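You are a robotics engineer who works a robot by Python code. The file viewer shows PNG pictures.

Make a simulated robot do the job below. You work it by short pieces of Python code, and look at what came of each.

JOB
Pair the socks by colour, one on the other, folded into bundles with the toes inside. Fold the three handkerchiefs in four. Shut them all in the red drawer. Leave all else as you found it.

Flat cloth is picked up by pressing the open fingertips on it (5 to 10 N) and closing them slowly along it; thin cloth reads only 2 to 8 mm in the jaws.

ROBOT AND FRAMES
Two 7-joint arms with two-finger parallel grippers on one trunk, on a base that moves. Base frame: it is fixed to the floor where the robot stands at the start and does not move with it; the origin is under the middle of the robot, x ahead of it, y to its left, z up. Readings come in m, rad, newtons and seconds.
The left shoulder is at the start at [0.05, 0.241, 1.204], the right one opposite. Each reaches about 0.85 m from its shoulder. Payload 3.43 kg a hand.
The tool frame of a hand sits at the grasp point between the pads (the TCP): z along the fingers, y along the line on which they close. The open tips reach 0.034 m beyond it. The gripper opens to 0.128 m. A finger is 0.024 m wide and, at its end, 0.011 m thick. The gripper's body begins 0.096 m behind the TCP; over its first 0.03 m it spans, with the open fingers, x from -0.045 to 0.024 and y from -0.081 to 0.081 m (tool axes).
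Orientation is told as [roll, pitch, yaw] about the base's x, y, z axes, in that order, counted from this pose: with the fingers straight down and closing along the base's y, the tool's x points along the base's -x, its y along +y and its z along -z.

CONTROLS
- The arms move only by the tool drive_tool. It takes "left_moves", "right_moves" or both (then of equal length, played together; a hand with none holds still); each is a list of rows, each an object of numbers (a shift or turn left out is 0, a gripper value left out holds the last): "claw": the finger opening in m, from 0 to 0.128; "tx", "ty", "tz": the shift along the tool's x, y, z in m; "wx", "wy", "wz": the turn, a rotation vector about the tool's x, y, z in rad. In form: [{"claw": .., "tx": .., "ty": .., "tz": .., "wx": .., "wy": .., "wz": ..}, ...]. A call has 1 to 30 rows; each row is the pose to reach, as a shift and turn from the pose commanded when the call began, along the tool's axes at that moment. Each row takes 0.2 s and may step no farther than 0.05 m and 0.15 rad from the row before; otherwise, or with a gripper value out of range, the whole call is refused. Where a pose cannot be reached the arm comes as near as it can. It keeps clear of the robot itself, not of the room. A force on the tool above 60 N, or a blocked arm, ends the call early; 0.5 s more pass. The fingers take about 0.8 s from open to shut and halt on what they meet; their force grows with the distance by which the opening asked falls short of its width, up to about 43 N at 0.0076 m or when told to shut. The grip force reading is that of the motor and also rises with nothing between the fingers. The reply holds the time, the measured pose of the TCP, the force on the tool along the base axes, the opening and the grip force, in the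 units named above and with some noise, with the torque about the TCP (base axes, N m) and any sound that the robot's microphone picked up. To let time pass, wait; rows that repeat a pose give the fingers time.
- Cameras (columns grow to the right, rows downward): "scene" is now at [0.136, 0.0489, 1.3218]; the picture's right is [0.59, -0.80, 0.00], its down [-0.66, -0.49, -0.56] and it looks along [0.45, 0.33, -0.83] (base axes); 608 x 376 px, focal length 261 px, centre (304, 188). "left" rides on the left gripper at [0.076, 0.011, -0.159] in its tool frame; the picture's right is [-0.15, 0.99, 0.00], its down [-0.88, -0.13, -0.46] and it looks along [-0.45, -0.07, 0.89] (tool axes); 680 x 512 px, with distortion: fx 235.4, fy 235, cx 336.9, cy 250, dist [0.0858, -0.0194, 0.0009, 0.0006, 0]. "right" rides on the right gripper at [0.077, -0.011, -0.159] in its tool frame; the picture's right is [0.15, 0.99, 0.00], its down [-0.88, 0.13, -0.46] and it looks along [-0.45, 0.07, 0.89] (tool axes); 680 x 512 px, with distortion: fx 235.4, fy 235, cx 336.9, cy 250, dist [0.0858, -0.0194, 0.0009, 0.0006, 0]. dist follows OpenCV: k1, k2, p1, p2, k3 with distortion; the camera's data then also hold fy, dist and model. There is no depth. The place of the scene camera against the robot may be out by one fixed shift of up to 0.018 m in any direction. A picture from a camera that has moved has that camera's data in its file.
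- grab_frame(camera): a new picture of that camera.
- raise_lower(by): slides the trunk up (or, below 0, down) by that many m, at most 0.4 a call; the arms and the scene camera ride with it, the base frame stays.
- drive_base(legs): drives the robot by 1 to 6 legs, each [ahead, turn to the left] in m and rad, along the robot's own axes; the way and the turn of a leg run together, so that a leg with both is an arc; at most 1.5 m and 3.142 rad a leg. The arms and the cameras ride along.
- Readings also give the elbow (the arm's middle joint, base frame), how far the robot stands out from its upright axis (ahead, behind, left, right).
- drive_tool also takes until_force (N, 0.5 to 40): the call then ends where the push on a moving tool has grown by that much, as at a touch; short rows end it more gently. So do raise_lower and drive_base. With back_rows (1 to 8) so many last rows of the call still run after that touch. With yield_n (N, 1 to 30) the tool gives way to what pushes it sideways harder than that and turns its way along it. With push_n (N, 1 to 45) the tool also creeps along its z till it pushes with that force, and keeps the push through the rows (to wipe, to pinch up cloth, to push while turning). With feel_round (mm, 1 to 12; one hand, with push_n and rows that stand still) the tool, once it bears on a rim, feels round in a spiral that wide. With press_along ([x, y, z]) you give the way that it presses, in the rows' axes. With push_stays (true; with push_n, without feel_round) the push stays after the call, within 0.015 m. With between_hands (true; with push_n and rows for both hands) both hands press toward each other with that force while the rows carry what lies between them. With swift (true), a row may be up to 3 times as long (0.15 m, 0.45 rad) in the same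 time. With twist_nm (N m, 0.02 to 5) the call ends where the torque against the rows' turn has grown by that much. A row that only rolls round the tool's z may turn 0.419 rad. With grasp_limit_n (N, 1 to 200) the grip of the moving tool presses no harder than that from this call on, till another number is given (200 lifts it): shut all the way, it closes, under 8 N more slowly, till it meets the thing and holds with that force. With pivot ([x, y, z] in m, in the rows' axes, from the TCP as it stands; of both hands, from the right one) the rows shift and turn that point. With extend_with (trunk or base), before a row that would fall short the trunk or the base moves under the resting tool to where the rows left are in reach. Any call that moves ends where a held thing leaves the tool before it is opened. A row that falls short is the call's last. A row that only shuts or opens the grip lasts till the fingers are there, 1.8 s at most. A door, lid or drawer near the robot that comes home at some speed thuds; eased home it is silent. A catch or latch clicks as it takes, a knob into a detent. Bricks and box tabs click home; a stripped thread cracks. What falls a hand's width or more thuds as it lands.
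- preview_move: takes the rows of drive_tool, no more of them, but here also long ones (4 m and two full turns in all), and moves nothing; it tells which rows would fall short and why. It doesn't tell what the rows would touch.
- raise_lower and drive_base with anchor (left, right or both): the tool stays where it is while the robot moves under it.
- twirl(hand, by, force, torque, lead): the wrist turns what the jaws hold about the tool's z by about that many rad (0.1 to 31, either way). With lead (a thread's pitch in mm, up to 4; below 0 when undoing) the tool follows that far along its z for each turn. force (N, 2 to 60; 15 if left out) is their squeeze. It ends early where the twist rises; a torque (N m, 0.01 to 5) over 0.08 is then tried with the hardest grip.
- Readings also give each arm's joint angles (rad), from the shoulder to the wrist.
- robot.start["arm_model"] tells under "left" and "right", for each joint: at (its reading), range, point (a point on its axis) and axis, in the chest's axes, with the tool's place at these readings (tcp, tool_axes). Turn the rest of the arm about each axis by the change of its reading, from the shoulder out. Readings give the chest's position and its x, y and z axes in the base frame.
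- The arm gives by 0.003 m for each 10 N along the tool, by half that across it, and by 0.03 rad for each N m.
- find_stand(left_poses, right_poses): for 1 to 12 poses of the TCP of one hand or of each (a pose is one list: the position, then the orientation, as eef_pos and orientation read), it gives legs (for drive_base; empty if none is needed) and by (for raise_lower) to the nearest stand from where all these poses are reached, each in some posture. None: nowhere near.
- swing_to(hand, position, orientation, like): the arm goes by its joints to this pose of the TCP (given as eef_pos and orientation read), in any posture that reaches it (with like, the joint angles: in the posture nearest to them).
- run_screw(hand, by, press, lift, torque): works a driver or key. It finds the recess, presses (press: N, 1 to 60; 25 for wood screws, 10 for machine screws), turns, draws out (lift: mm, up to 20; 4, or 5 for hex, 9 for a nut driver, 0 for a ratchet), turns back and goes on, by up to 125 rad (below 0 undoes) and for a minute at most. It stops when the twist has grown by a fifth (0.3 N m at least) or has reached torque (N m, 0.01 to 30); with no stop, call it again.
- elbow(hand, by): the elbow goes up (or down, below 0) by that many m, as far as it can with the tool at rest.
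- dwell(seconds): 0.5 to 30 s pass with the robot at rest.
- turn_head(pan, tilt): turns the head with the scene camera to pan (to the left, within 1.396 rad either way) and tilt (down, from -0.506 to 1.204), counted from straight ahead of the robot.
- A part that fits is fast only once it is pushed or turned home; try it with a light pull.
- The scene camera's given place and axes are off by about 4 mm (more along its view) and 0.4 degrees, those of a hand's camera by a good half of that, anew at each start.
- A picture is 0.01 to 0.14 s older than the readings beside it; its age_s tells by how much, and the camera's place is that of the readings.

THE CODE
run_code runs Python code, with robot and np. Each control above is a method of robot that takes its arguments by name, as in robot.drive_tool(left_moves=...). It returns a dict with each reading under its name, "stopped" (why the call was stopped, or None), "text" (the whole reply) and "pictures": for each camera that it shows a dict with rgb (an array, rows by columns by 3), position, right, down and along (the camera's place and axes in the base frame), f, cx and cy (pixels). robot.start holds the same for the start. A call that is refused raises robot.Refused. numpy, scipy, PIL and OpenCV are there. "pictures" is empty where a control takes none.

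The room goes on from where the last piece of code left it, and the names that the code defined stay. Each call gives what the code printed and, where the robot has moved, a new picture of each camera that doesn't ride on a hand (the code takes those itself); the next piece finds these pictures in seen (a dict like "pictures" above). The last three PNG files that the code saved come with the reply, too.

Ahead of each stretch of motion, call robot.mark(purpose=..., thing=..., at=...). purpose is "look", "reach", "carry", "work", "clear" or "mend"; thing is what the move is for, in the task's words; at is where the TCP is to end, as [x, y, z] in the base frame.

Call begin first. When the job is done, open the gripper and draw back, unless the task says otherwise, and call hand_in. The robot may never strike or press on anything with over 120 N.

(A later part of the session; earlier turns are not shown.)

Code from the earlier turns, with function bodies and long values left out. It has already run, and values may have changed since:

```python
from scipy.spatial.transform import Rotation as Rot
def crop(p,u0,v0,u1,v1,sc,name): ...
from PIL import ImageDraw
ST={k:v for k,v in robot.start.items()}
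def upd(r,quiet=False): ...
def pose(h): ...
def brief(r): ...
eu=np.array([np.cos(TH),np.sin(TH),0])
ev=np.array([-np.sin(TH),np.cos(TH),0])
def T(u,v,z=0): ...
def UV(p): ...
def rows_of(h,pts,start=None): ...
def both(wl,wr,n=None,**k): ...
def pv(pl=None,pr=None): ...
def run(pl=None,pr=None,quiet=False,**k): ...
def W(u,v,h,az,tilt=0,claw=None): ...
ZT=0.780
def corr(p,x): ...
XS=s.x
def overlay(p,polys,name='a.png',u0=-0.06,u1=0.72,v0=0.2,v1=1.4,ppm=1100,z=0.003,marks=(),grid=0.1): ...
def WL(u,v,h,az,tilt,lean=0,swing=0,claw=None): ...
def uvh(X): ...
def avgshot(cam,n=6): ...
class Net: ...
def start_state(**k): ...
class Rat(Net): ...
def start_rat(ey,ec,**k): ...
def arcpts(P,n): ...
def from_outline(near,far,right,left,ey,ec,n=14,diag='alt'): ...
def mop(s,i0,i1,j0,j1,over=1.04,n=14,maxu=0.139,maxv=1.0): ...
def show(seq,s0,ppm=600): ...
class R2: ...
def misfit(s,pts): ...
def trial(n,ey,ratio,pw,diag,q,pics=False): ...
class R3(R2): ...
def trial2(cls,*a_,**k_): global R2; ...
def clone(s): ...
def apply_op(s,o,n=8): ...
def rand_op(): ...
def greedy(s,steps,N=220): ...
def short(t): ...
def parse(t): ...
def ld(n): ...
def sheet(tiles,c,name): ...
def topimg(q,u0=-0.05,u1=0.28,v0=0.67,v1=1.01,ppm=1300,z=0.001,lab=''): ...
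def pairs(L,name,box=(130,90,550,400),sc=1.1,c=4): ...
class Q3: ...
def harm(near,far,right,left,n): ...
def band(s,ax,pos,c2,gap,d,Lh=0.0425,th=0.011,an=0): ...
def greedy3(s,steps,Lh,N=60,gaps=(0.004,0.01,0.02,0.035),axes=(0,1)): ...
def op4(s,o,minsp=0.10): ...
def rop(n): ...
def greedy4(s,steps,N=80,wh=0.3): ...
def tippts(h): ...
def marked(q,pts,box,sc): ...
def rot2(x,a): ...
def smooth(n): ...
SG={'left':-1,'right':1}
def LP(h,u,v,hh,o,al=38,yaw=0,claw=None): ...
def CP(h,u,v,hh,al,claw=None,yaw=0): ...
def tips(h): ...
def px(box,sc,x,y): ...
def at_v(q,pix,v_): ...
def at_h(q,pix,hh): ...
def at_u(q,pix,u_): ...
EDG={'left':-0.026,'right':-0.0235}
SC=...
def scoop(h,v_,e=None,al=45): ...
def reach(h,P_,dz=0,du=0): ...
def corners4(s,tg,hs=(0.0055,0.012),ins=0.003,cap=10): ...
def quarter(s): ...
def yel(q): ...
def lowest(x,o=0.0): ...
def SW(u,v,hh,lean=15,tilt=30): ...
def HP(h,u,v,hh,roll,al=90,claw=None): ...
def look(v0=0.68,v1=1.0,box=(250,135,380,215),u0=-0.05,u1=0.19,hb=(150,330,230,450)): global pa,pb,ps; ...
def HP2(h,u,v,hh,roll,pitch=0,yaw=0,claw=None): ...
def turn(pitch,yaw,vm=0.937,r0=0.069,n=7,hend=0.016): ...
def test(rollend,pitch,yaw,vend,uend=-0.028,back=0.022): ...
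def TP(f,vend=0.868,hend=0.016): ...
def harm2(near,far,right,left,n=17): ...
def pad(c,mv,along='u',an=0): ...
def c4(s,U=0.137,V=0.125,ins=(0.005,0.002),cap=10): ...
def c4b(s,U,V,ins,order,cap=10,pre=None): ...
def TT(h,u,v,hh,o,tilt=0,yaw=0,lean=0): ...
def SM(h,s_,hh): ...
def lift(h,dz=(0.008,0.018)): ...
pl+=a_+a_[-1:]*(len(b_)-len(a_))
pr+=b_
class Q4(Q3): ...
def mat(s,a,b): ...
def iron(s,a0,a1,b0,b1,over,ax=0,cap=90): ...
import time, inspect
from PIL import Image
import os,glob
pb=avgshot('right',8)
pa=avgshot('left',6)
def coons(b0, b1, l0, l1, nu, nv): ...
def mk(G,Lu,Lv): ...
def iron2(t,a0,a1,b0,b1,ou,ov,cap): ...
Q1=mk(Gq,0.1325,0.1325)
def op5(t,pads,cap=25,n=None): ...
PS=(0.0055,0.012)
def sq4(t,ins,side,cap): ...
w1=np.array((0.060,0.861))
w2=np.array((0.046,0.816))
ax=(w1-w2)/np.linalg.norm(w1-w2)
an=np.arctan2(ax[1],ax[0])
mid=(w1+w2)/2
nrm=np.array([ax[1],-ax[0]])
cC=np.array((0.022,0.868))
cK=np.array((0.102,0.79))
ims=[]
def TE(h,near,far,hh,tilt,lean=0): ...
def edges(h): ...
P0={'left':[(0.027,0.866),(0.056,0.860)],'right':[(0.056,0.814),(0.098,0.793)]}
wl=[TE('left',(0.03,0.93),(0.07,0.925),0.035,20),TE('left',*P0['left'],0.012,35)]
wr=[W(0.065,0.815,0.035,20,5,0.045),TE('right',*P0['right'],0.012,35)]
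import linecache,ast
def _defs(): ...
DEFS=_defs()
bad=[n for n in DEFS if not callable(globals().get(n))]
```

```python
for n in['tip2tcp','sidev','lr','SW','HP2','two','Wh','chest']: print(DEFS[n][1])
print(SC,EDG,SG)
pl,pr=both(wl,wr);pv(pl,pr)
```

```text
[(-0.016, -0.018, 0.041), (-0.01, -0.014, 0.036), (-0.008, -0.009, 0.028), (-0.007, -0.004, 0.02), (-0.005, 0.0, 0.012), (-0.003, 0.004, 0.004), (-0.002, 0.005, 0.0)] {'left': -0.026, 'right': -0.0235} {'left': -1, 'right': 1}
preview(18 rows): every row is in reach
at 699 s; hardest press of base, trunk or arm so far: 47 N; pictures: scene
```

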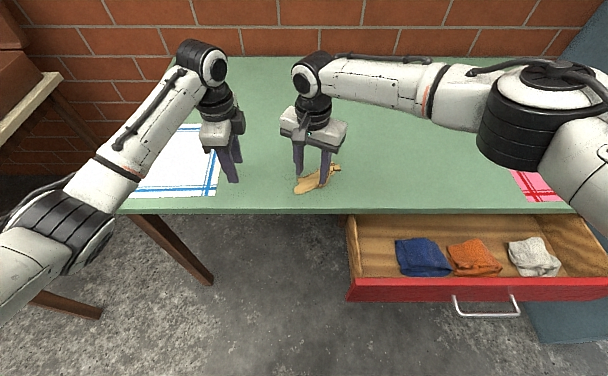

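```python
robot.mark(purpose='mend',thing='yellow handkerchief: spread out its gathers',at=[float(x) for x in wr[-1][0]])
run(pl,pr)
def hv(u0=0.0,u1=0.14,v0=0.74,v1=0.90,ppm=4600,z=0.002,n=3,mk_=True):
    global pa,pb
    pa=avgshot('left',n);pb=avgshot('right',n);o=[]
    for p_ in(pa,pb):
        overlay(p_,[],'t.png',u0,u1,v0,v1,ppm,z,grid=0.02);im=Image.open('t.png').convert('RGB');d=ImageDraw.Draw(im)
        if mk_:
            for h in('left','right'):
                for e in edges(h): x,y=(v1-e[1])*ppm,(u1-e[0])*ppm;d.ellipse([x-3,y-3,x+3,y+3],fill=(255,0,0))
        o.append(np.array(im))
    os.remove('t.png');Image.fromarray(np.hstack(o)).save('ab.png')
def ft():
    for h in('left','right'):
        F=np.array(ST[h+'_force']);M=np.array(ST[h+'_ft_torque']);print(h,'Fuvz',np.round([F@eu,F@ev,F[2]],1),'Muvz',np.round([M@eu,M@ev,M[2]],2),'edges',edges(h).tolist(),'o',ST[h+'_opening'])
ft();hv()
```

```text
t=703.5 stopped=None
  left [0.5555, 0.9132, 0.8266] [0.0, -0.611, -1.696] F [1.3, 0.2, 1.8] open 0.0198 gf 0.2 q [0.82, 0.058, -0.471, 0.93, 0.984, -1.585, -1.412] elb [0.279, 1.114, 1.008]
  right [0.592, 0.8379, 0.827] [0.0, -0.614, 1.187] F [0.4, 0.8, 6.2] open 0.036 gf 0.2 q [1.264, 0.517, -1.691, 1.335, 1.58, -0.658, -0.36] elb [0.362, 0.492, 1.119]
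  > left joints allow a turn about the tool's z of: [1.571, -4.538]
  > right joints allow a turn about the tool's z of: [4.014, -2.618]
  > hardest press of base, trunk or arm so far: 47 N
  > stops so far: 1
left Fuvz [1.3 0.1 1.8] Muvz [0.38 0.08 0.14] edges [[0.026, 0.866, 0.012], [0.056, 0.86, 0.012]] o 0.0198
right Fuvz [0.5 0.8 6.2] Muvz [-0.63  0.31  0.12] edges [[0.057, 0.814, 0.012], [0.099, 0.793, 0.012]] o 0.036
at 704 s; hardest press of base, trunk or arm so far: 47 N; pictures: scene, ab.png
```

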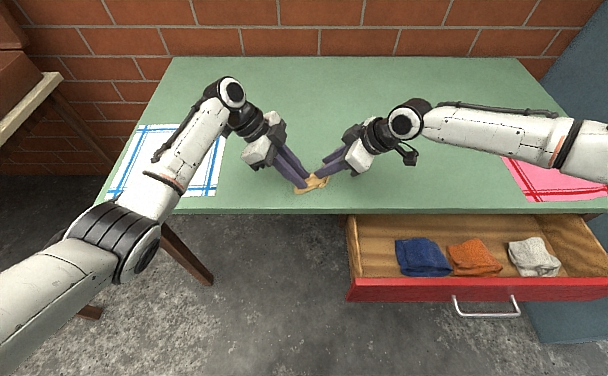

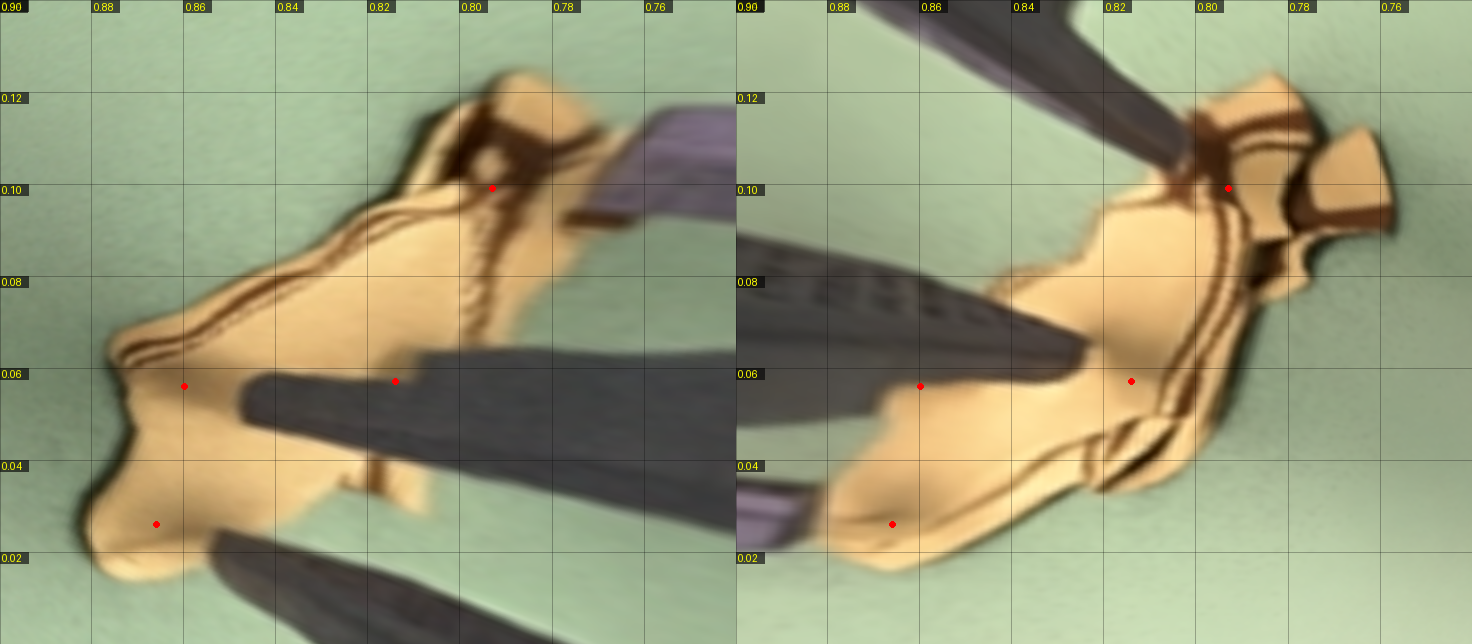

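```python
P0['right']=[(0.057,0.811),(0.098,0.793)]
HH={'left':-0.0050,'right':-0.0056}
L_=[[TE(h,*P0[h],z,35) for z in(0.006,0.002,-0.001,-0.0035,HH[h],HH[h],HH[h])] for h in('left','right')]
run(*L_,quiet=True);print(ST.get('stopped'));ft();hv()
```

```text
None
left Fuvz [-0.5  0.9 12.4] Muvz [0.34 0.01 0.17] edges [[0.027, 0.865, 0.002], [0.057, 0.859, 0.002]] o 0.0191
right Fuvz [-0.3 -2.1 11.8] Muvz [-0.14  0.25  0.22] edges [[0.057, 0.811, 0.0], [0.098, 0.793, 0.0]] o 0.0331
at 706 s; hardest press of base, trunk or arm so far: 47 N; pictures: scene, ab.png
```

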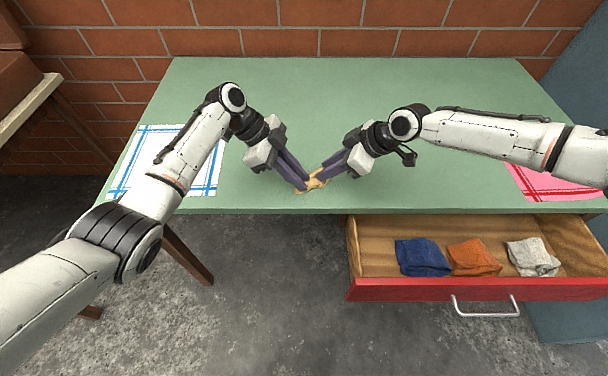

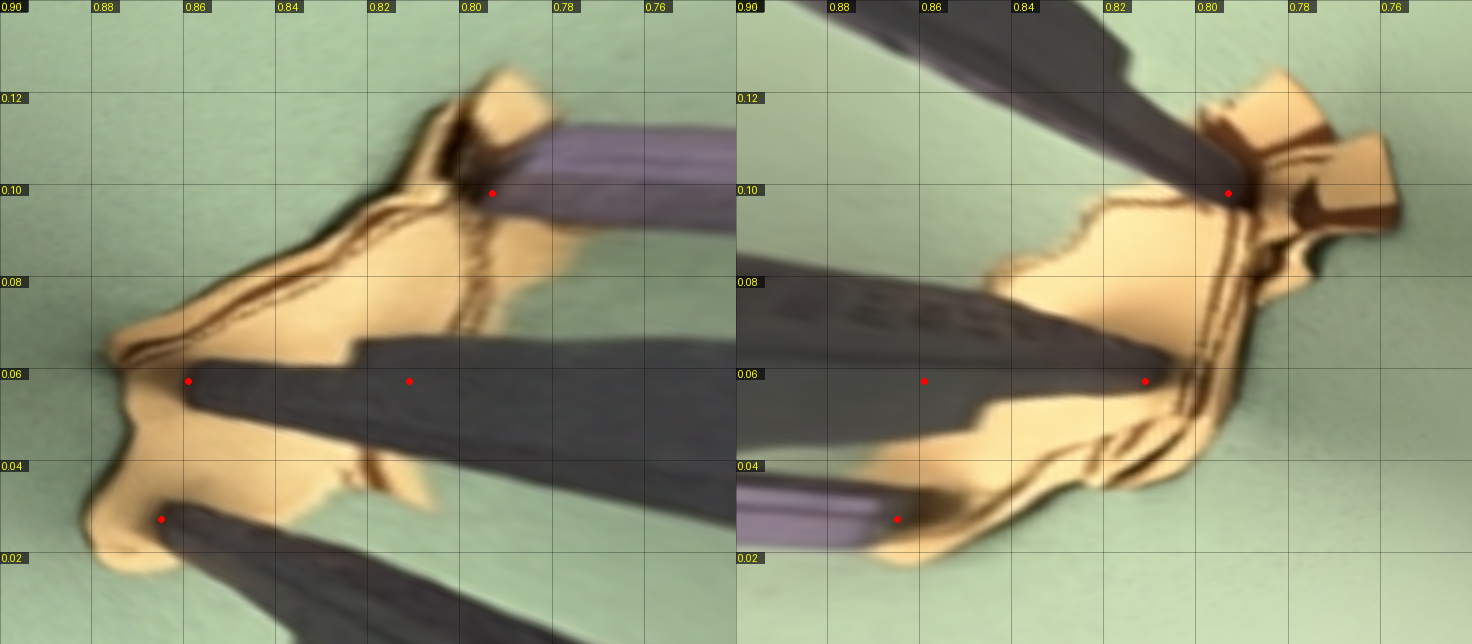

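```python
CMD={'left':L_[0][-1][:2],'right':L_[1][-1][:2]}
def runc(pl=None,pr=None,quiet=True,**k):
    a={}
    for h,p_ in(('left',pl),('right',pr)):
        if p_: a[h+'_moves']=rows_of(h,p_,CMD[h])
    r=upd(robot.drive_tool(**a,**k),quiet)
    for h,p_ in(('left',pl),('right',pr)):
        if p_: CMD[h]=p_[-1][:2]
    print('t',ST['clock'],'stopped',r.get('stopped'));return r
P1={'left':[(0.010,0.879),(0.102,0.879)],'right':[(0.010,0.787),(0.102,0.787)]}
def spr(h,A_,B_,s_,z,tilt=35,lean=0): 
    a,b=np.array(A_[h]),np.array(B_[h]);return TE(h,*(a+(b-a)*s_),z,tilt,lean)
HH={'left':-0.0080,'right':-0.0092}
ss=[0,0.02,0.07,0.14,0.21,0.28,0.35,0.41,0.45,0.45]
L_=[[spr(h,P0,P1,s_,HH[h]) for s_ in ss] for h in('left','right')]
runc(*L_);ft();hv(u0=-0.01,u1=0.14,v0=0.74,v1=0.91,ppm=4400)
```

```text
t 708.2 stopped None
left Fuvz [ 1.3 -3.1 14.1] Muvz [-0.07  0.26  0.04] edges [[0.021, 0.868, 0.002], [0.078, 0.865, 0.002]] o 0.0464
right Fuvz [ 3.8  0.8 17.2] Muvz [0.19 0.53 0.04] edges [[0.038, 0.804, 0.0], [0.102, 0.794, 0.0]] o 0.054
at 708 s; hardest press of base, trunk or arm so far: 47 N; pictures: scene, ab.png
```

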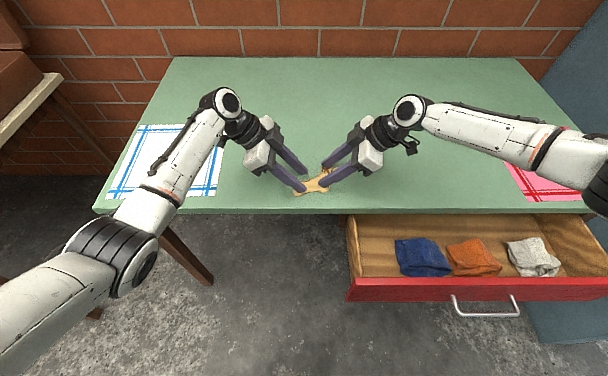

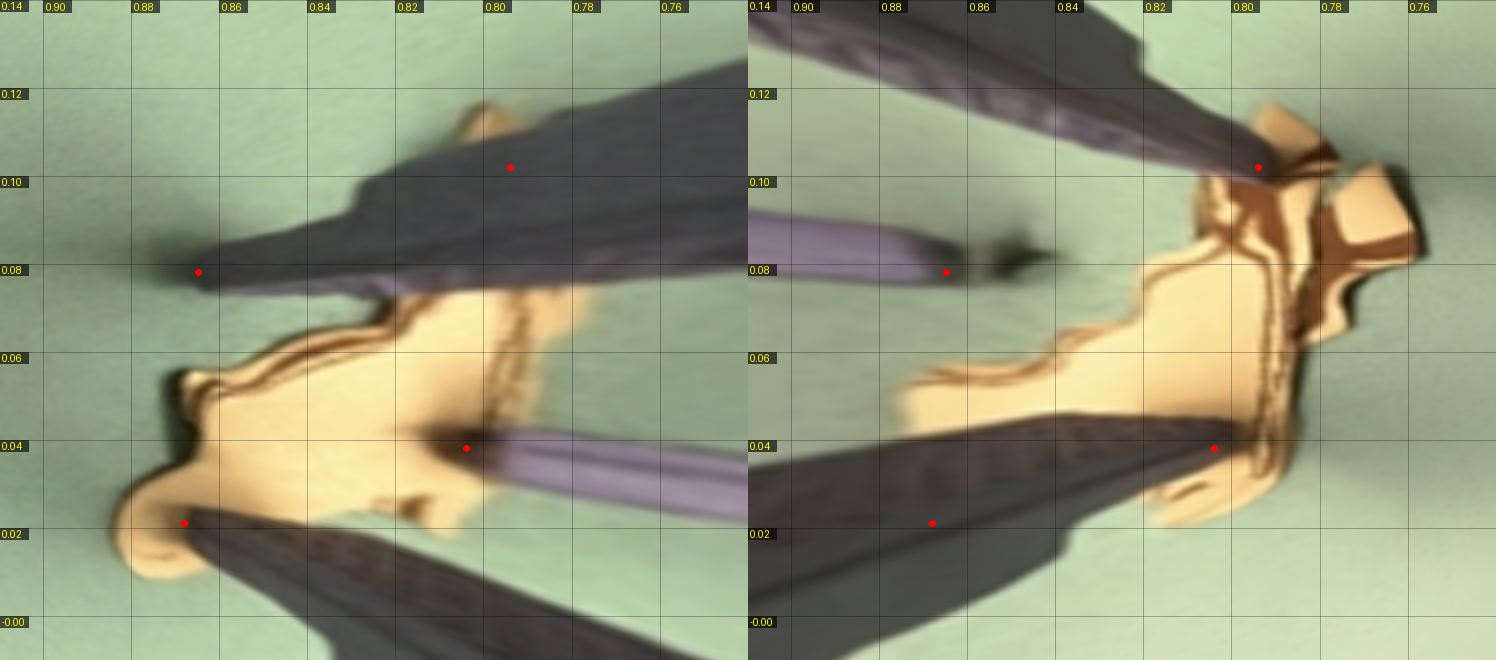

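```python
def edges(h):
    p_,R_=pose(h);o=ST[h+'_opening']/2+0.0055;e=[]
    for s_ in(1,-1):
        q=p_+R_@[0.012,s_*o,0.034];e.append(np.r_[UV(q),q[2]-ZT])
    e.sort(key=lambda q:q[0]);return np.round(e,5)
def ft(hs=('left','right')):
    for h in hs:
        F=np.array(ST[h+'_force']);M=np.array(ST[h+'_ft_torque']);e=edges(h);d=e[1]-e[0];L=np.linalg.norm(d[:2]);ax_=np.cross([0,0,1.],(d[0]*eu+d[1]*ev)/L)
        m=T(*(e[0]+e[1])/2);Mc=M+np.cross(pose(h)[0]-m,F)
        print(h,'Fuvz',np.round([F@eu,F@ev,F[2]],1),'M(near+) %.2f of %.2f'%(Mc@ax_,F[2]*L/2),'lean %.2f'%np.degrees(d[2]/L),'h %.2f'%(e[:,2].mean()*1e3),e[:,:2].round(3).tolist(),'o',ST[h+'_opening'])
ft()
Pc={h:[tuple(e[:2]) for e in edges(h)] for h in P0}
P0={'left':[(0.021,0.868),(0.047,0.861)],'right':[(0.038,0.803),(0.087,0.793)]}
LE={'left':-2.0,'right':-1.2}
L_=[[spr(h,Pc,P0,s_,z,35,LE[h]*k_) for s_,z,k_ in((0,-0.001,0),(0,0.007,0),(0.4,0.009,0.5),(0.9,0.009,1),(1,0.008,1),(1,0.006,1),(1,0.002,1),(1,-0.002,1),(1,-0.006,1),(1,HH[h],1),(1,HH[h],1))] for h in('left','right')]
print([np.round([(x[0]+x[1]@[0.012,s_*0.02,0.034]) for s_ in(1,-1)],4).tolist() for x in(L_[0][-1],)])
runc(*L_);ft();hv(u0=-0.01,u1=0.14,v0=0.74,v1=0.91,ppm=4400)
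```

```text
left Fuvz [ 1.3 -3.1 14.1] M(near+) 0.30 of 0.40 lean 0.00 h 2.03 [[0.021, 0.868], [0.078, 0.865]] o 0.0464
right Fuvz [ 3.8  0.8 17.2] M(near+) 0.68 of 0.56 lean 0.10 h 0.23 [[0.038, 0.804], [0.102, 0.794]] o 0.054
[[[0.5669, 0.9008, 0.7713], [0.5275, 0.9079, 0.7727]]]
t 710.6 stopped None
left Fuvz [-2.1  2.2 16.6] M(near+) -0.10 of 0.23 lean -1.71 h 1.67 [[0.021, 0.868], [0.048, 0.861]] o 0.0162
right Fuvz [-1.7 -2.4 20.2] M(near+) -0.23 of 0.51 lean -0.56 h 0.12 [[0.039, 0.803], [0.088, 0.793]] o 0.0392
at 712 s; hardest press of base, trunk or arm so far: 47 N; pictures: scene, ab.png
```

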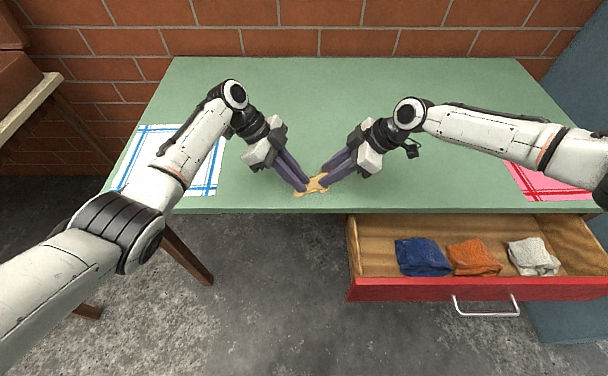

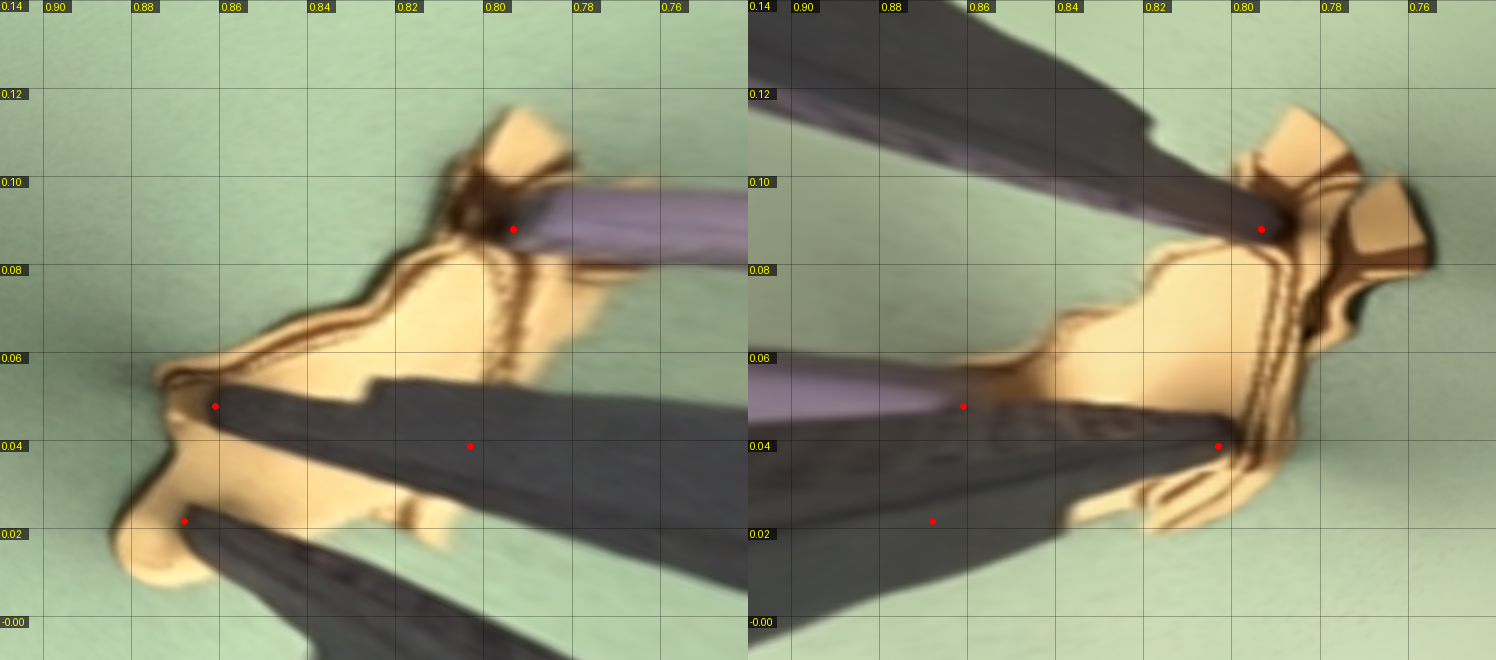

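```python
def SQ(c,a,b,an):
    q=lambda x,y:tuple(np.array(c)+rot2((x*a/2,y*b/2),np.radians(an)))
    return {'left':[q(-1,1),q(1,1)],'right':[q(-1,-1),q(1,-1)]}
P1=SQ((0.0485,0.831),0.092,0.096,17)
def spr2(h,A_,B_,s_,z,dh,tilt=35):
    a,b=np.array(A_[h]),np.array(B_[h]);q=a+(b-a)*s_;return TE(h,*q,z,tilt,np.degrees(dh/np.linalg.norm(q[1]-q[0])))
DH={'left':-0.00085,'right':-0.0007};HH={'left':-0.009,'right':-0.0095}
ss=[0.01,0.04,0.08,0.12,0.16,0.20,0.24,0.28,0.3,0.3]
L_=[[spr2(h,P0,P1,s_,HH[h],DH[h]) for s_ in ss] for h in('left','right')]
runc(*L_);ft();hv(u0=-0.01,u1=0.14,v0=0.74,v1=0.91,ppm=4400)
```

```text
t 716.6 stopped None
left Fuvz [ 2.4 -1.2 14.1] M(near+) 0.04 of 0.31 lean -0.79 h 1.59 [[0.015, 0.865], [0.058, 0.868]] o 0.0324
right Fuvz [ 2.1  3.  18.4] M(near+) 0.24 of 0.55 lean -0.33 h 0.04 [[0.034, 0.796], [0.093, 0.798]] o 0.0486
at 718 s; hardest press of base, trunk or arm so far: 47 N; pictures: scene, ab.png
```

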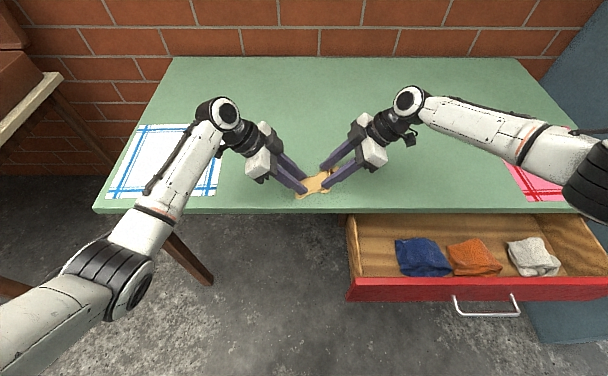

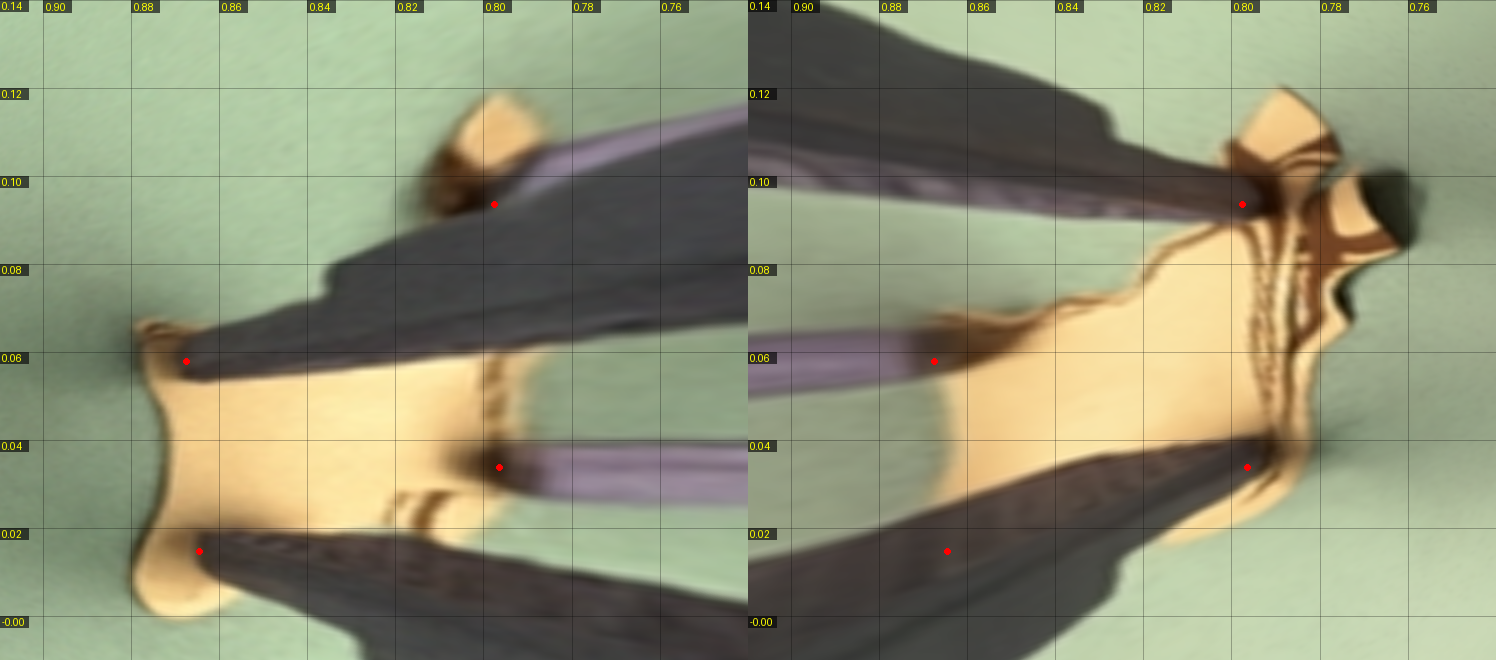

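```python
HH={'left':-0.0098,'right':-0.0098};DH={'left':-0.0008,'right':-0.0008}
ss=[0.33,0.38,0.43,0.48,0.53,0.58,0.63,0.68,0.7]
L_=[[spr2(h,P0,P1,s_,HH[h],DH[h]) for s_ in ss] for h in('left','right')]
runc(*L_);ft();hv(u0=-0.03,u1=0.14,v0=0.73,v1=0.92,ppm=3900)
```

```text
t 720.5 stopped None
left Fuvz [ 3.2 -4.5 15.2] M(near+) 0.15 of 0.55 lean -0.83 h 1.39 [[0.002, 0.861], [0.072, 0.879]] o 0.0612
right Fuvz [-0.2  4.8 19.4] M(near+) 0.46 of 0.75 lean -0.33 h -0.04 [[0.025, 0.786], [0.1, 0.802]] o 0.0659
at 721 s; hardest press of base, trunk or arm so far: 47 N; pictures: scene, ab.png
```

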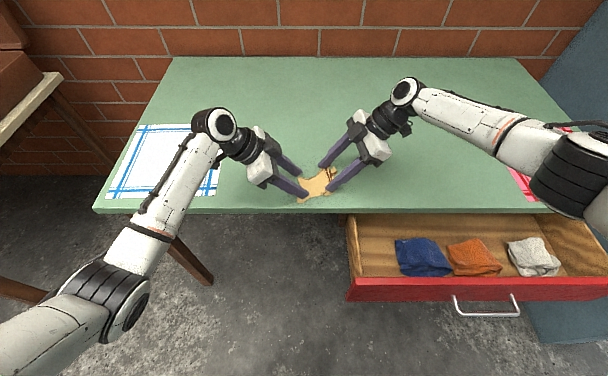

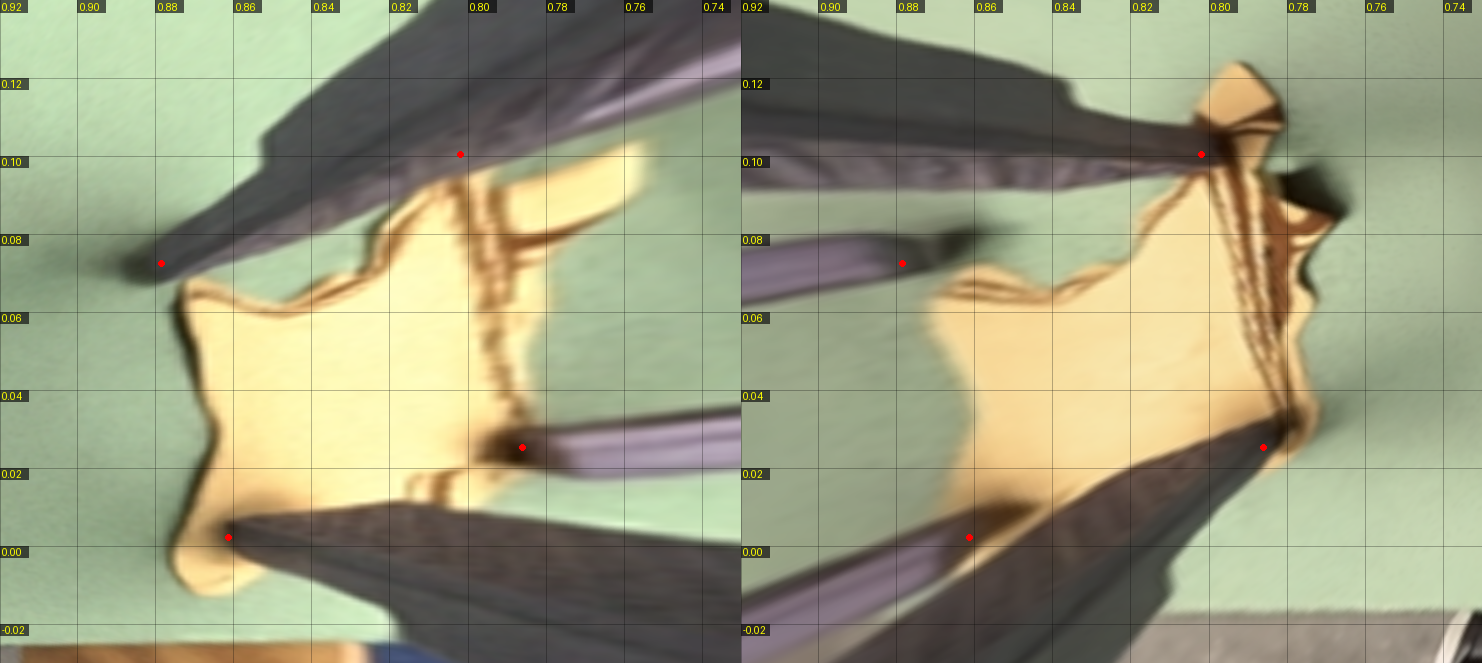

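```python
pa=avgshot('left',8);pb=avgshot('right',8)
crop(pa,270,150,420,300,7,'l.png');crop(pb,250,130,420,300,6,'r.png')
ps=corr(avgshot('scene',8),XS);crop(ps,280,150,355,215,13,'c.png')
```

```text
at 721 s; hardest press of base, trunk or arm so far: 47 N; pictures: l.png, r.png, c.png
```

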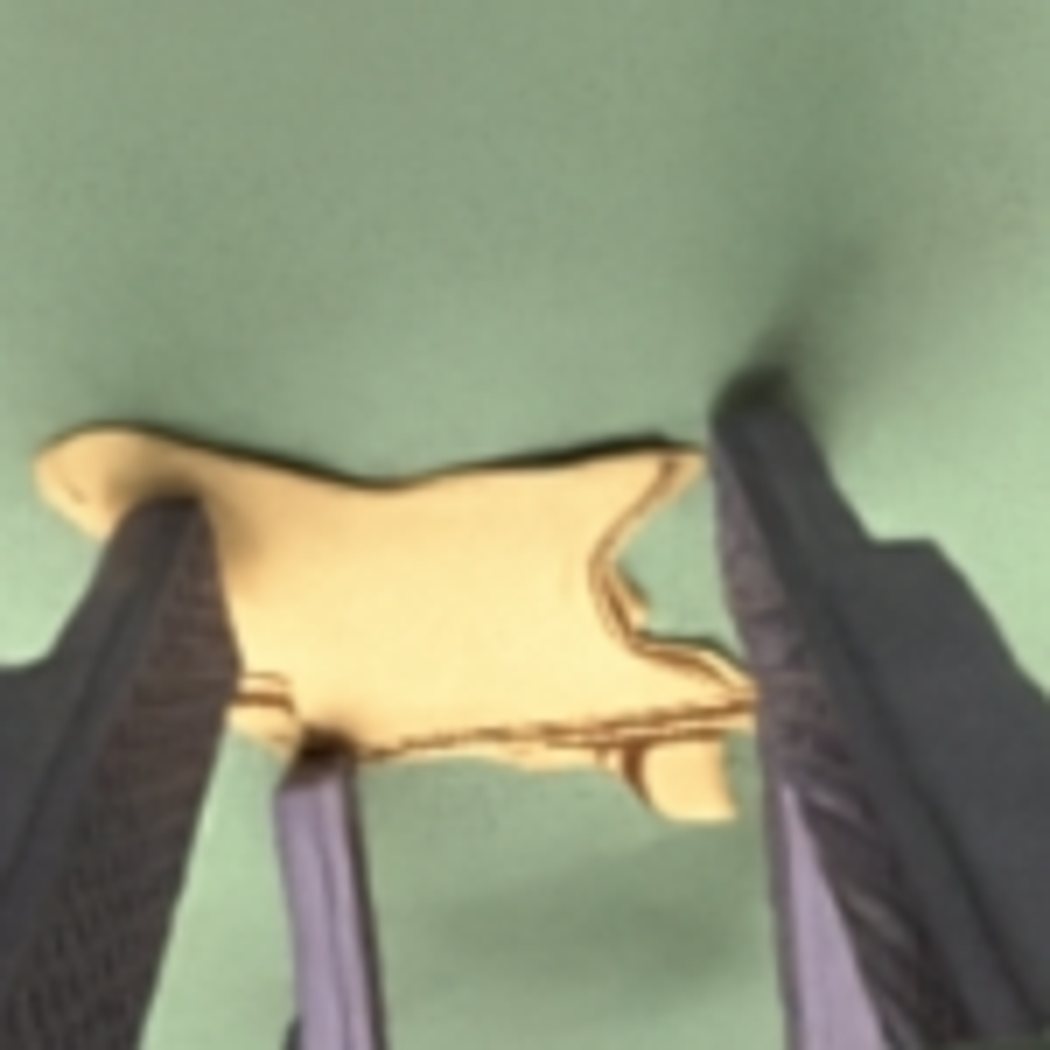

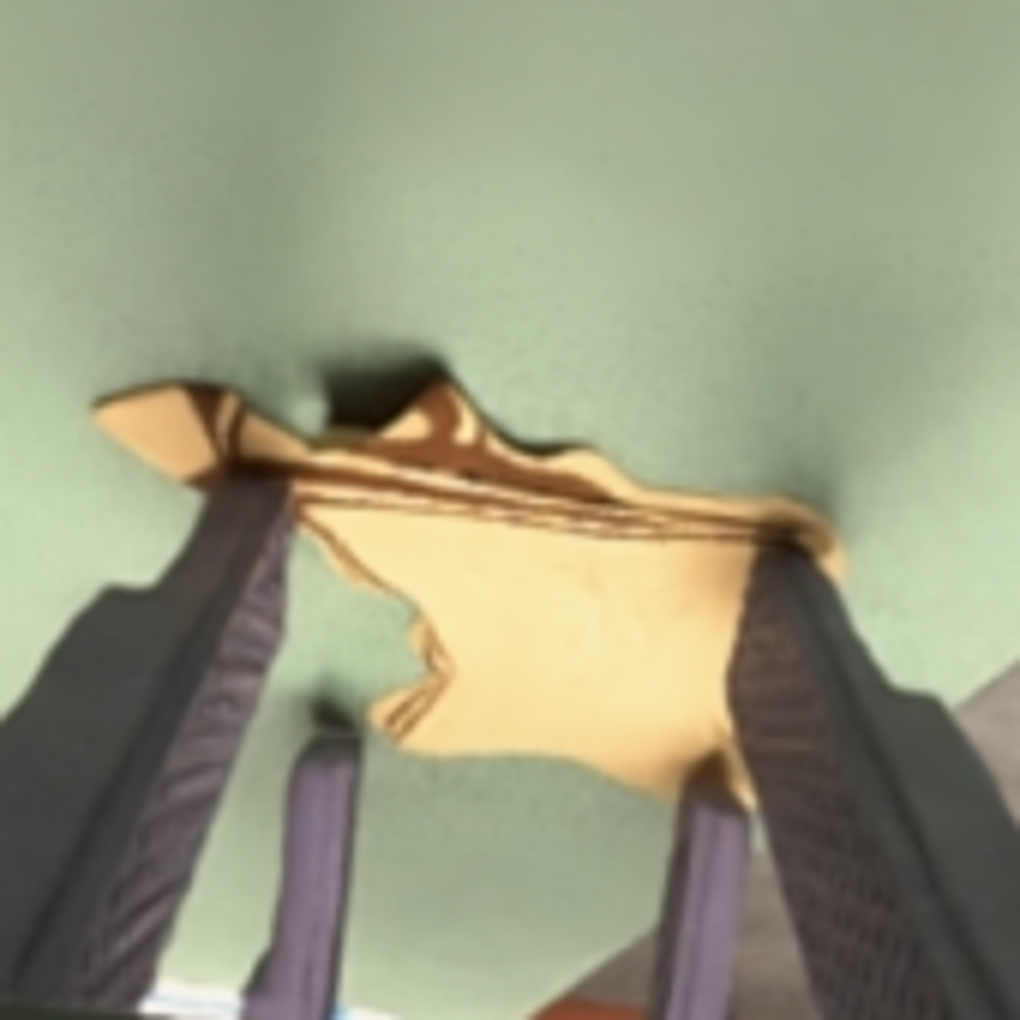

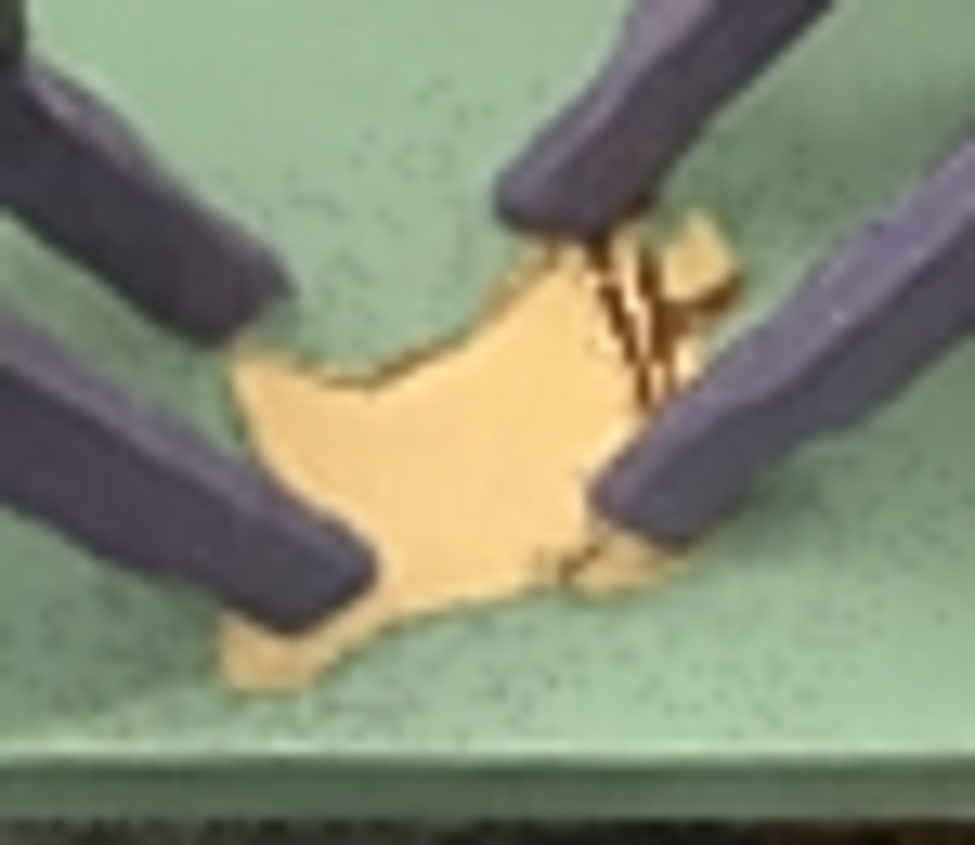

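```python
Pc={h:[tuple(x) for x in (np.array(P0[h])+(np.array(P1[h])-np.array(P0[h]))*0.7)] for h in P0};print(np.round(Pc['left'],3),np.round(Pc['right'],3))
dR=np.linalg.norm(np.subtract(*Pc['right']))
Pn={'left':[(0.015,0.888),(0.087,0.884)],'right':[(0.0645-dR/2,0.792),(0.0645+dR/2,0.792)]}
sl=[(0,-0.003,35),(0,0.005,35),(0,0.011,33),(0.1,0.014,28),(0.25,0.015,22),(0.45,0.015,16),(0.65,0.015,10),(0.85,0.014,5),(0.96,0.013,1),(1,0.012,0),(1,0.012,0)]
pl=[spr2('left',Pc,Pn,s_,z,0,t_) for s_,z,t_ in sl]
pr=[spr2('right',Pc,Pn,s_,z,-0.0006) for s_,z in zip([0,0,0,0.05,0.2,0.4,0.6,0.8,0.95,1,1],[-0.008,-0.006,-0.005]+[-0.004]*8)]
runc(pl,pr);ft();hv(u0=-0.02,u1=0.15,v0=0.73,v1=0.92,ppm=3900)
```

```text
[[-0.     0.865]
 [ 0.069  0.882]] [[0.024 0.781]
 [0.101 0.797]]
t 723.5 stopped None
left Fuvz [ 0.2 -0.5  0.4] M(near+) -0.05 of 0.01 lean -0.12 h 12.97 [[0.015, 0.888], [0.087, 0.884]] o 0.0616
right Fuvz [-0.1  0.9 10.8] M(near+) 0.13 of 0.42 lean -0.33 h 0.00 [[0.026, 0.792], [0.103, 0.792]] o 0.0662
at 724 s; hardest press of base, trunk or arm so far: 47 N; pictures: scene, ab.png
```

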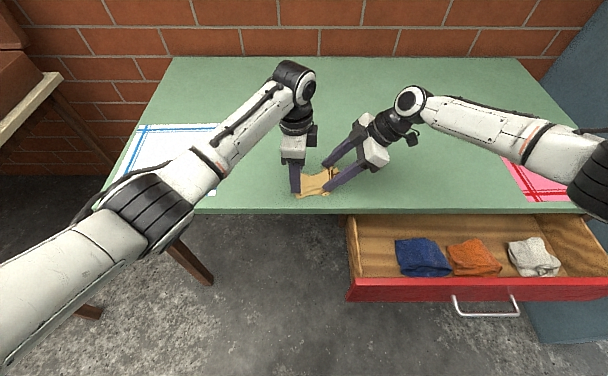

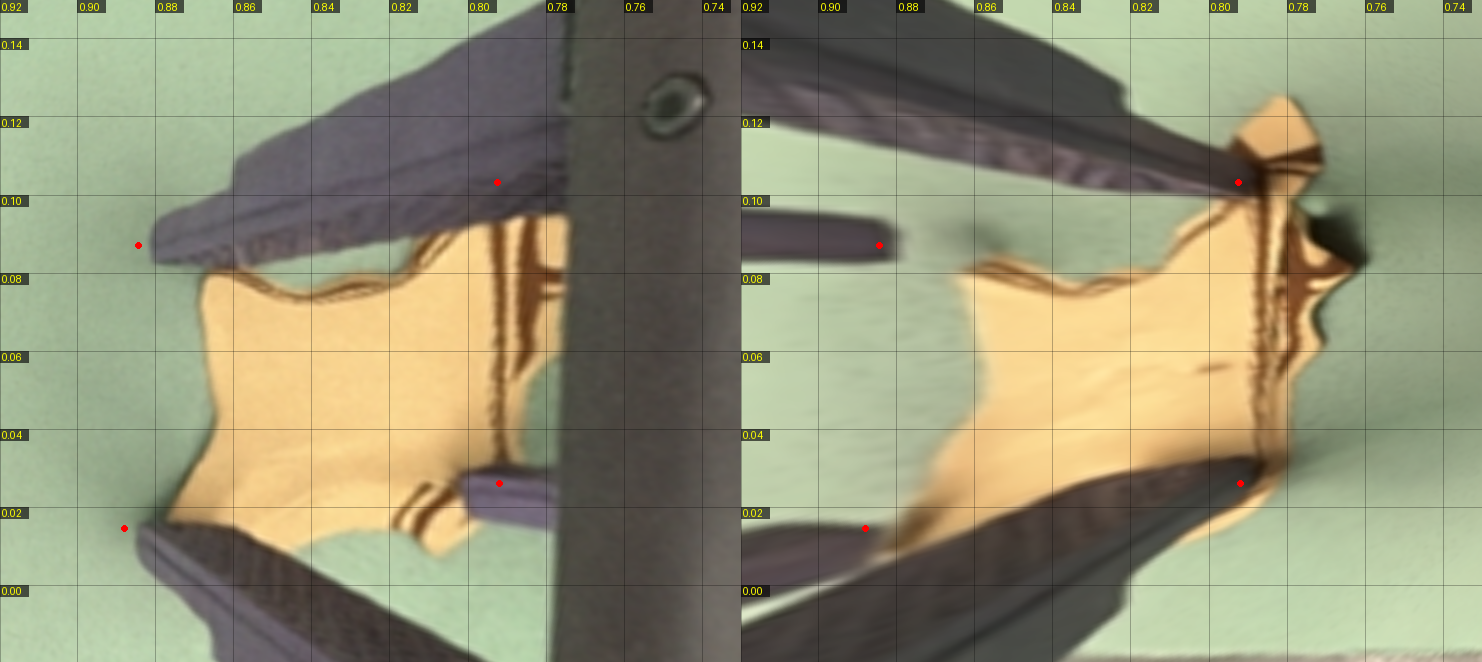

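```python
TL={'left':0,'right':35}
P0={'left':[(0.009,0.886),(0.082,0.880)],'right':Pn['right']}
pl=[spr2('left',Pn,P0,s_,z,-0.0006*s_,0) for s_,z in((0.5,0.010),(0.95,0.007),(1,0.003),(1,-0.002),(1,-0.007),(1,-0.011))]
pr=[spr2('right',Pn,P0,1,z,-0.0007) for z in(-0.004,-0.004,-0.005,-0.007,-0.009,-0.011)]
P1={'left':[(-0.001,0.890),(0.092,0.892)],'right':[(0.024,0.789),(0.105,0.790)]}
HH={'left':-0.0145,'right':-0.0125};DH={'left':-0.0006,'right':-0.0008}
for s_ in(0,0.1,0.3,0.5,0.7,0.9,1):
    pl.append(spr2('left',P0,P1,s_,HH['left'],DH['left'],0));pr.append(spr2('right',P0,P1,s_,HH['right'],DH['right']))
runc(pl,pr);ft();hv(u0=-0.02,u1=0.15,v0=0.73,v1=0.92,ppm=3900)
```

```text
t 726.5 stopped None
left Fuvz [ 4.4 -3.8 27. ] M(near+) 0.59 of 1.25 lean -0.57 h 1.38 [[0.002, 0.884], [0.095, 0.886]] o 0.0817
right Fuvz [-1.   0.8 22.1] M(near+) -0.05 of 0.88 lean -0.32 h -0.07 [[0.026, 0.792], [0.106, 0.793]] o 0.0688
at 727 s; hardest press of base, trunk or arm so far: 47 N; pictures: scene, ab.png
```

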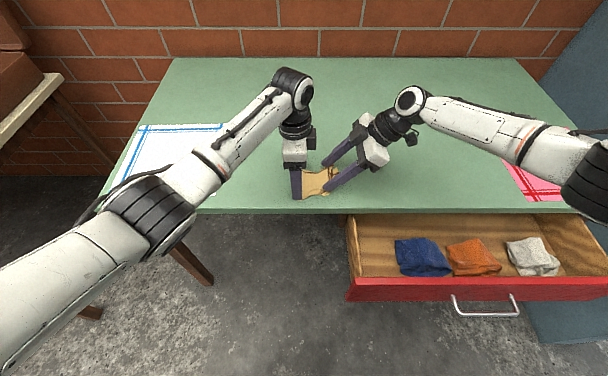

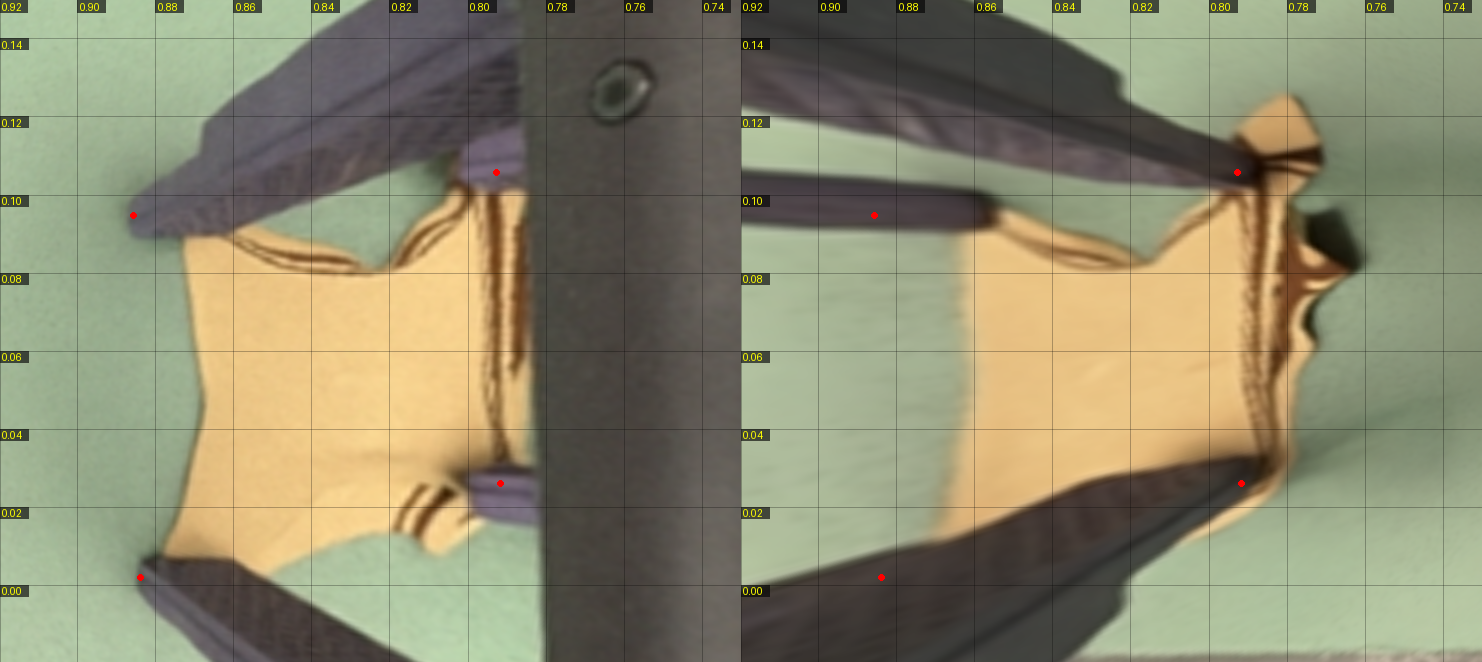

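```python
P0=P1;P1={'left':[(-0.006,0.891),(0.098,0.893)],'right':[(0.014,0.771),(0.106,0.772)]}
HH={'left':-0.0145,'right':-0.014}
ss=(0.08,0.22,0.38,0.54,0.7,0.86,1)
pl=[spr2('left',P0,P1,s_,HH['left'],-0.0008,0) for s_ in ss];pr=[spr2('right',P0,P1,s_,HH['right'],-0.0007) for s_ in ss]
runc(pl,pr);ft();hv(u0=-0.02,u1=0.15,v0=0.73,v1=0.92,ppm=3900)
```

```text
t 728.7 stopped None
left Fuvz [ 8.8 -5.1 24.9] M(near+) 1.11 of 1.29 lean -0.97 h 0.96 [[-0.003, 0.885], [0.101, 0.887]] o 0.0929
right Fuvz [ 2.4  9.  24.2] M(near+) 0.63 of 1.10 lean -0.23 h -0.24 [[0.016, 0.78], [0.107, 0.78]] o 0.0799
at 729 s; hardest press of base, trunk or arm so far: 47 N; pictures: scene, ab.png
```

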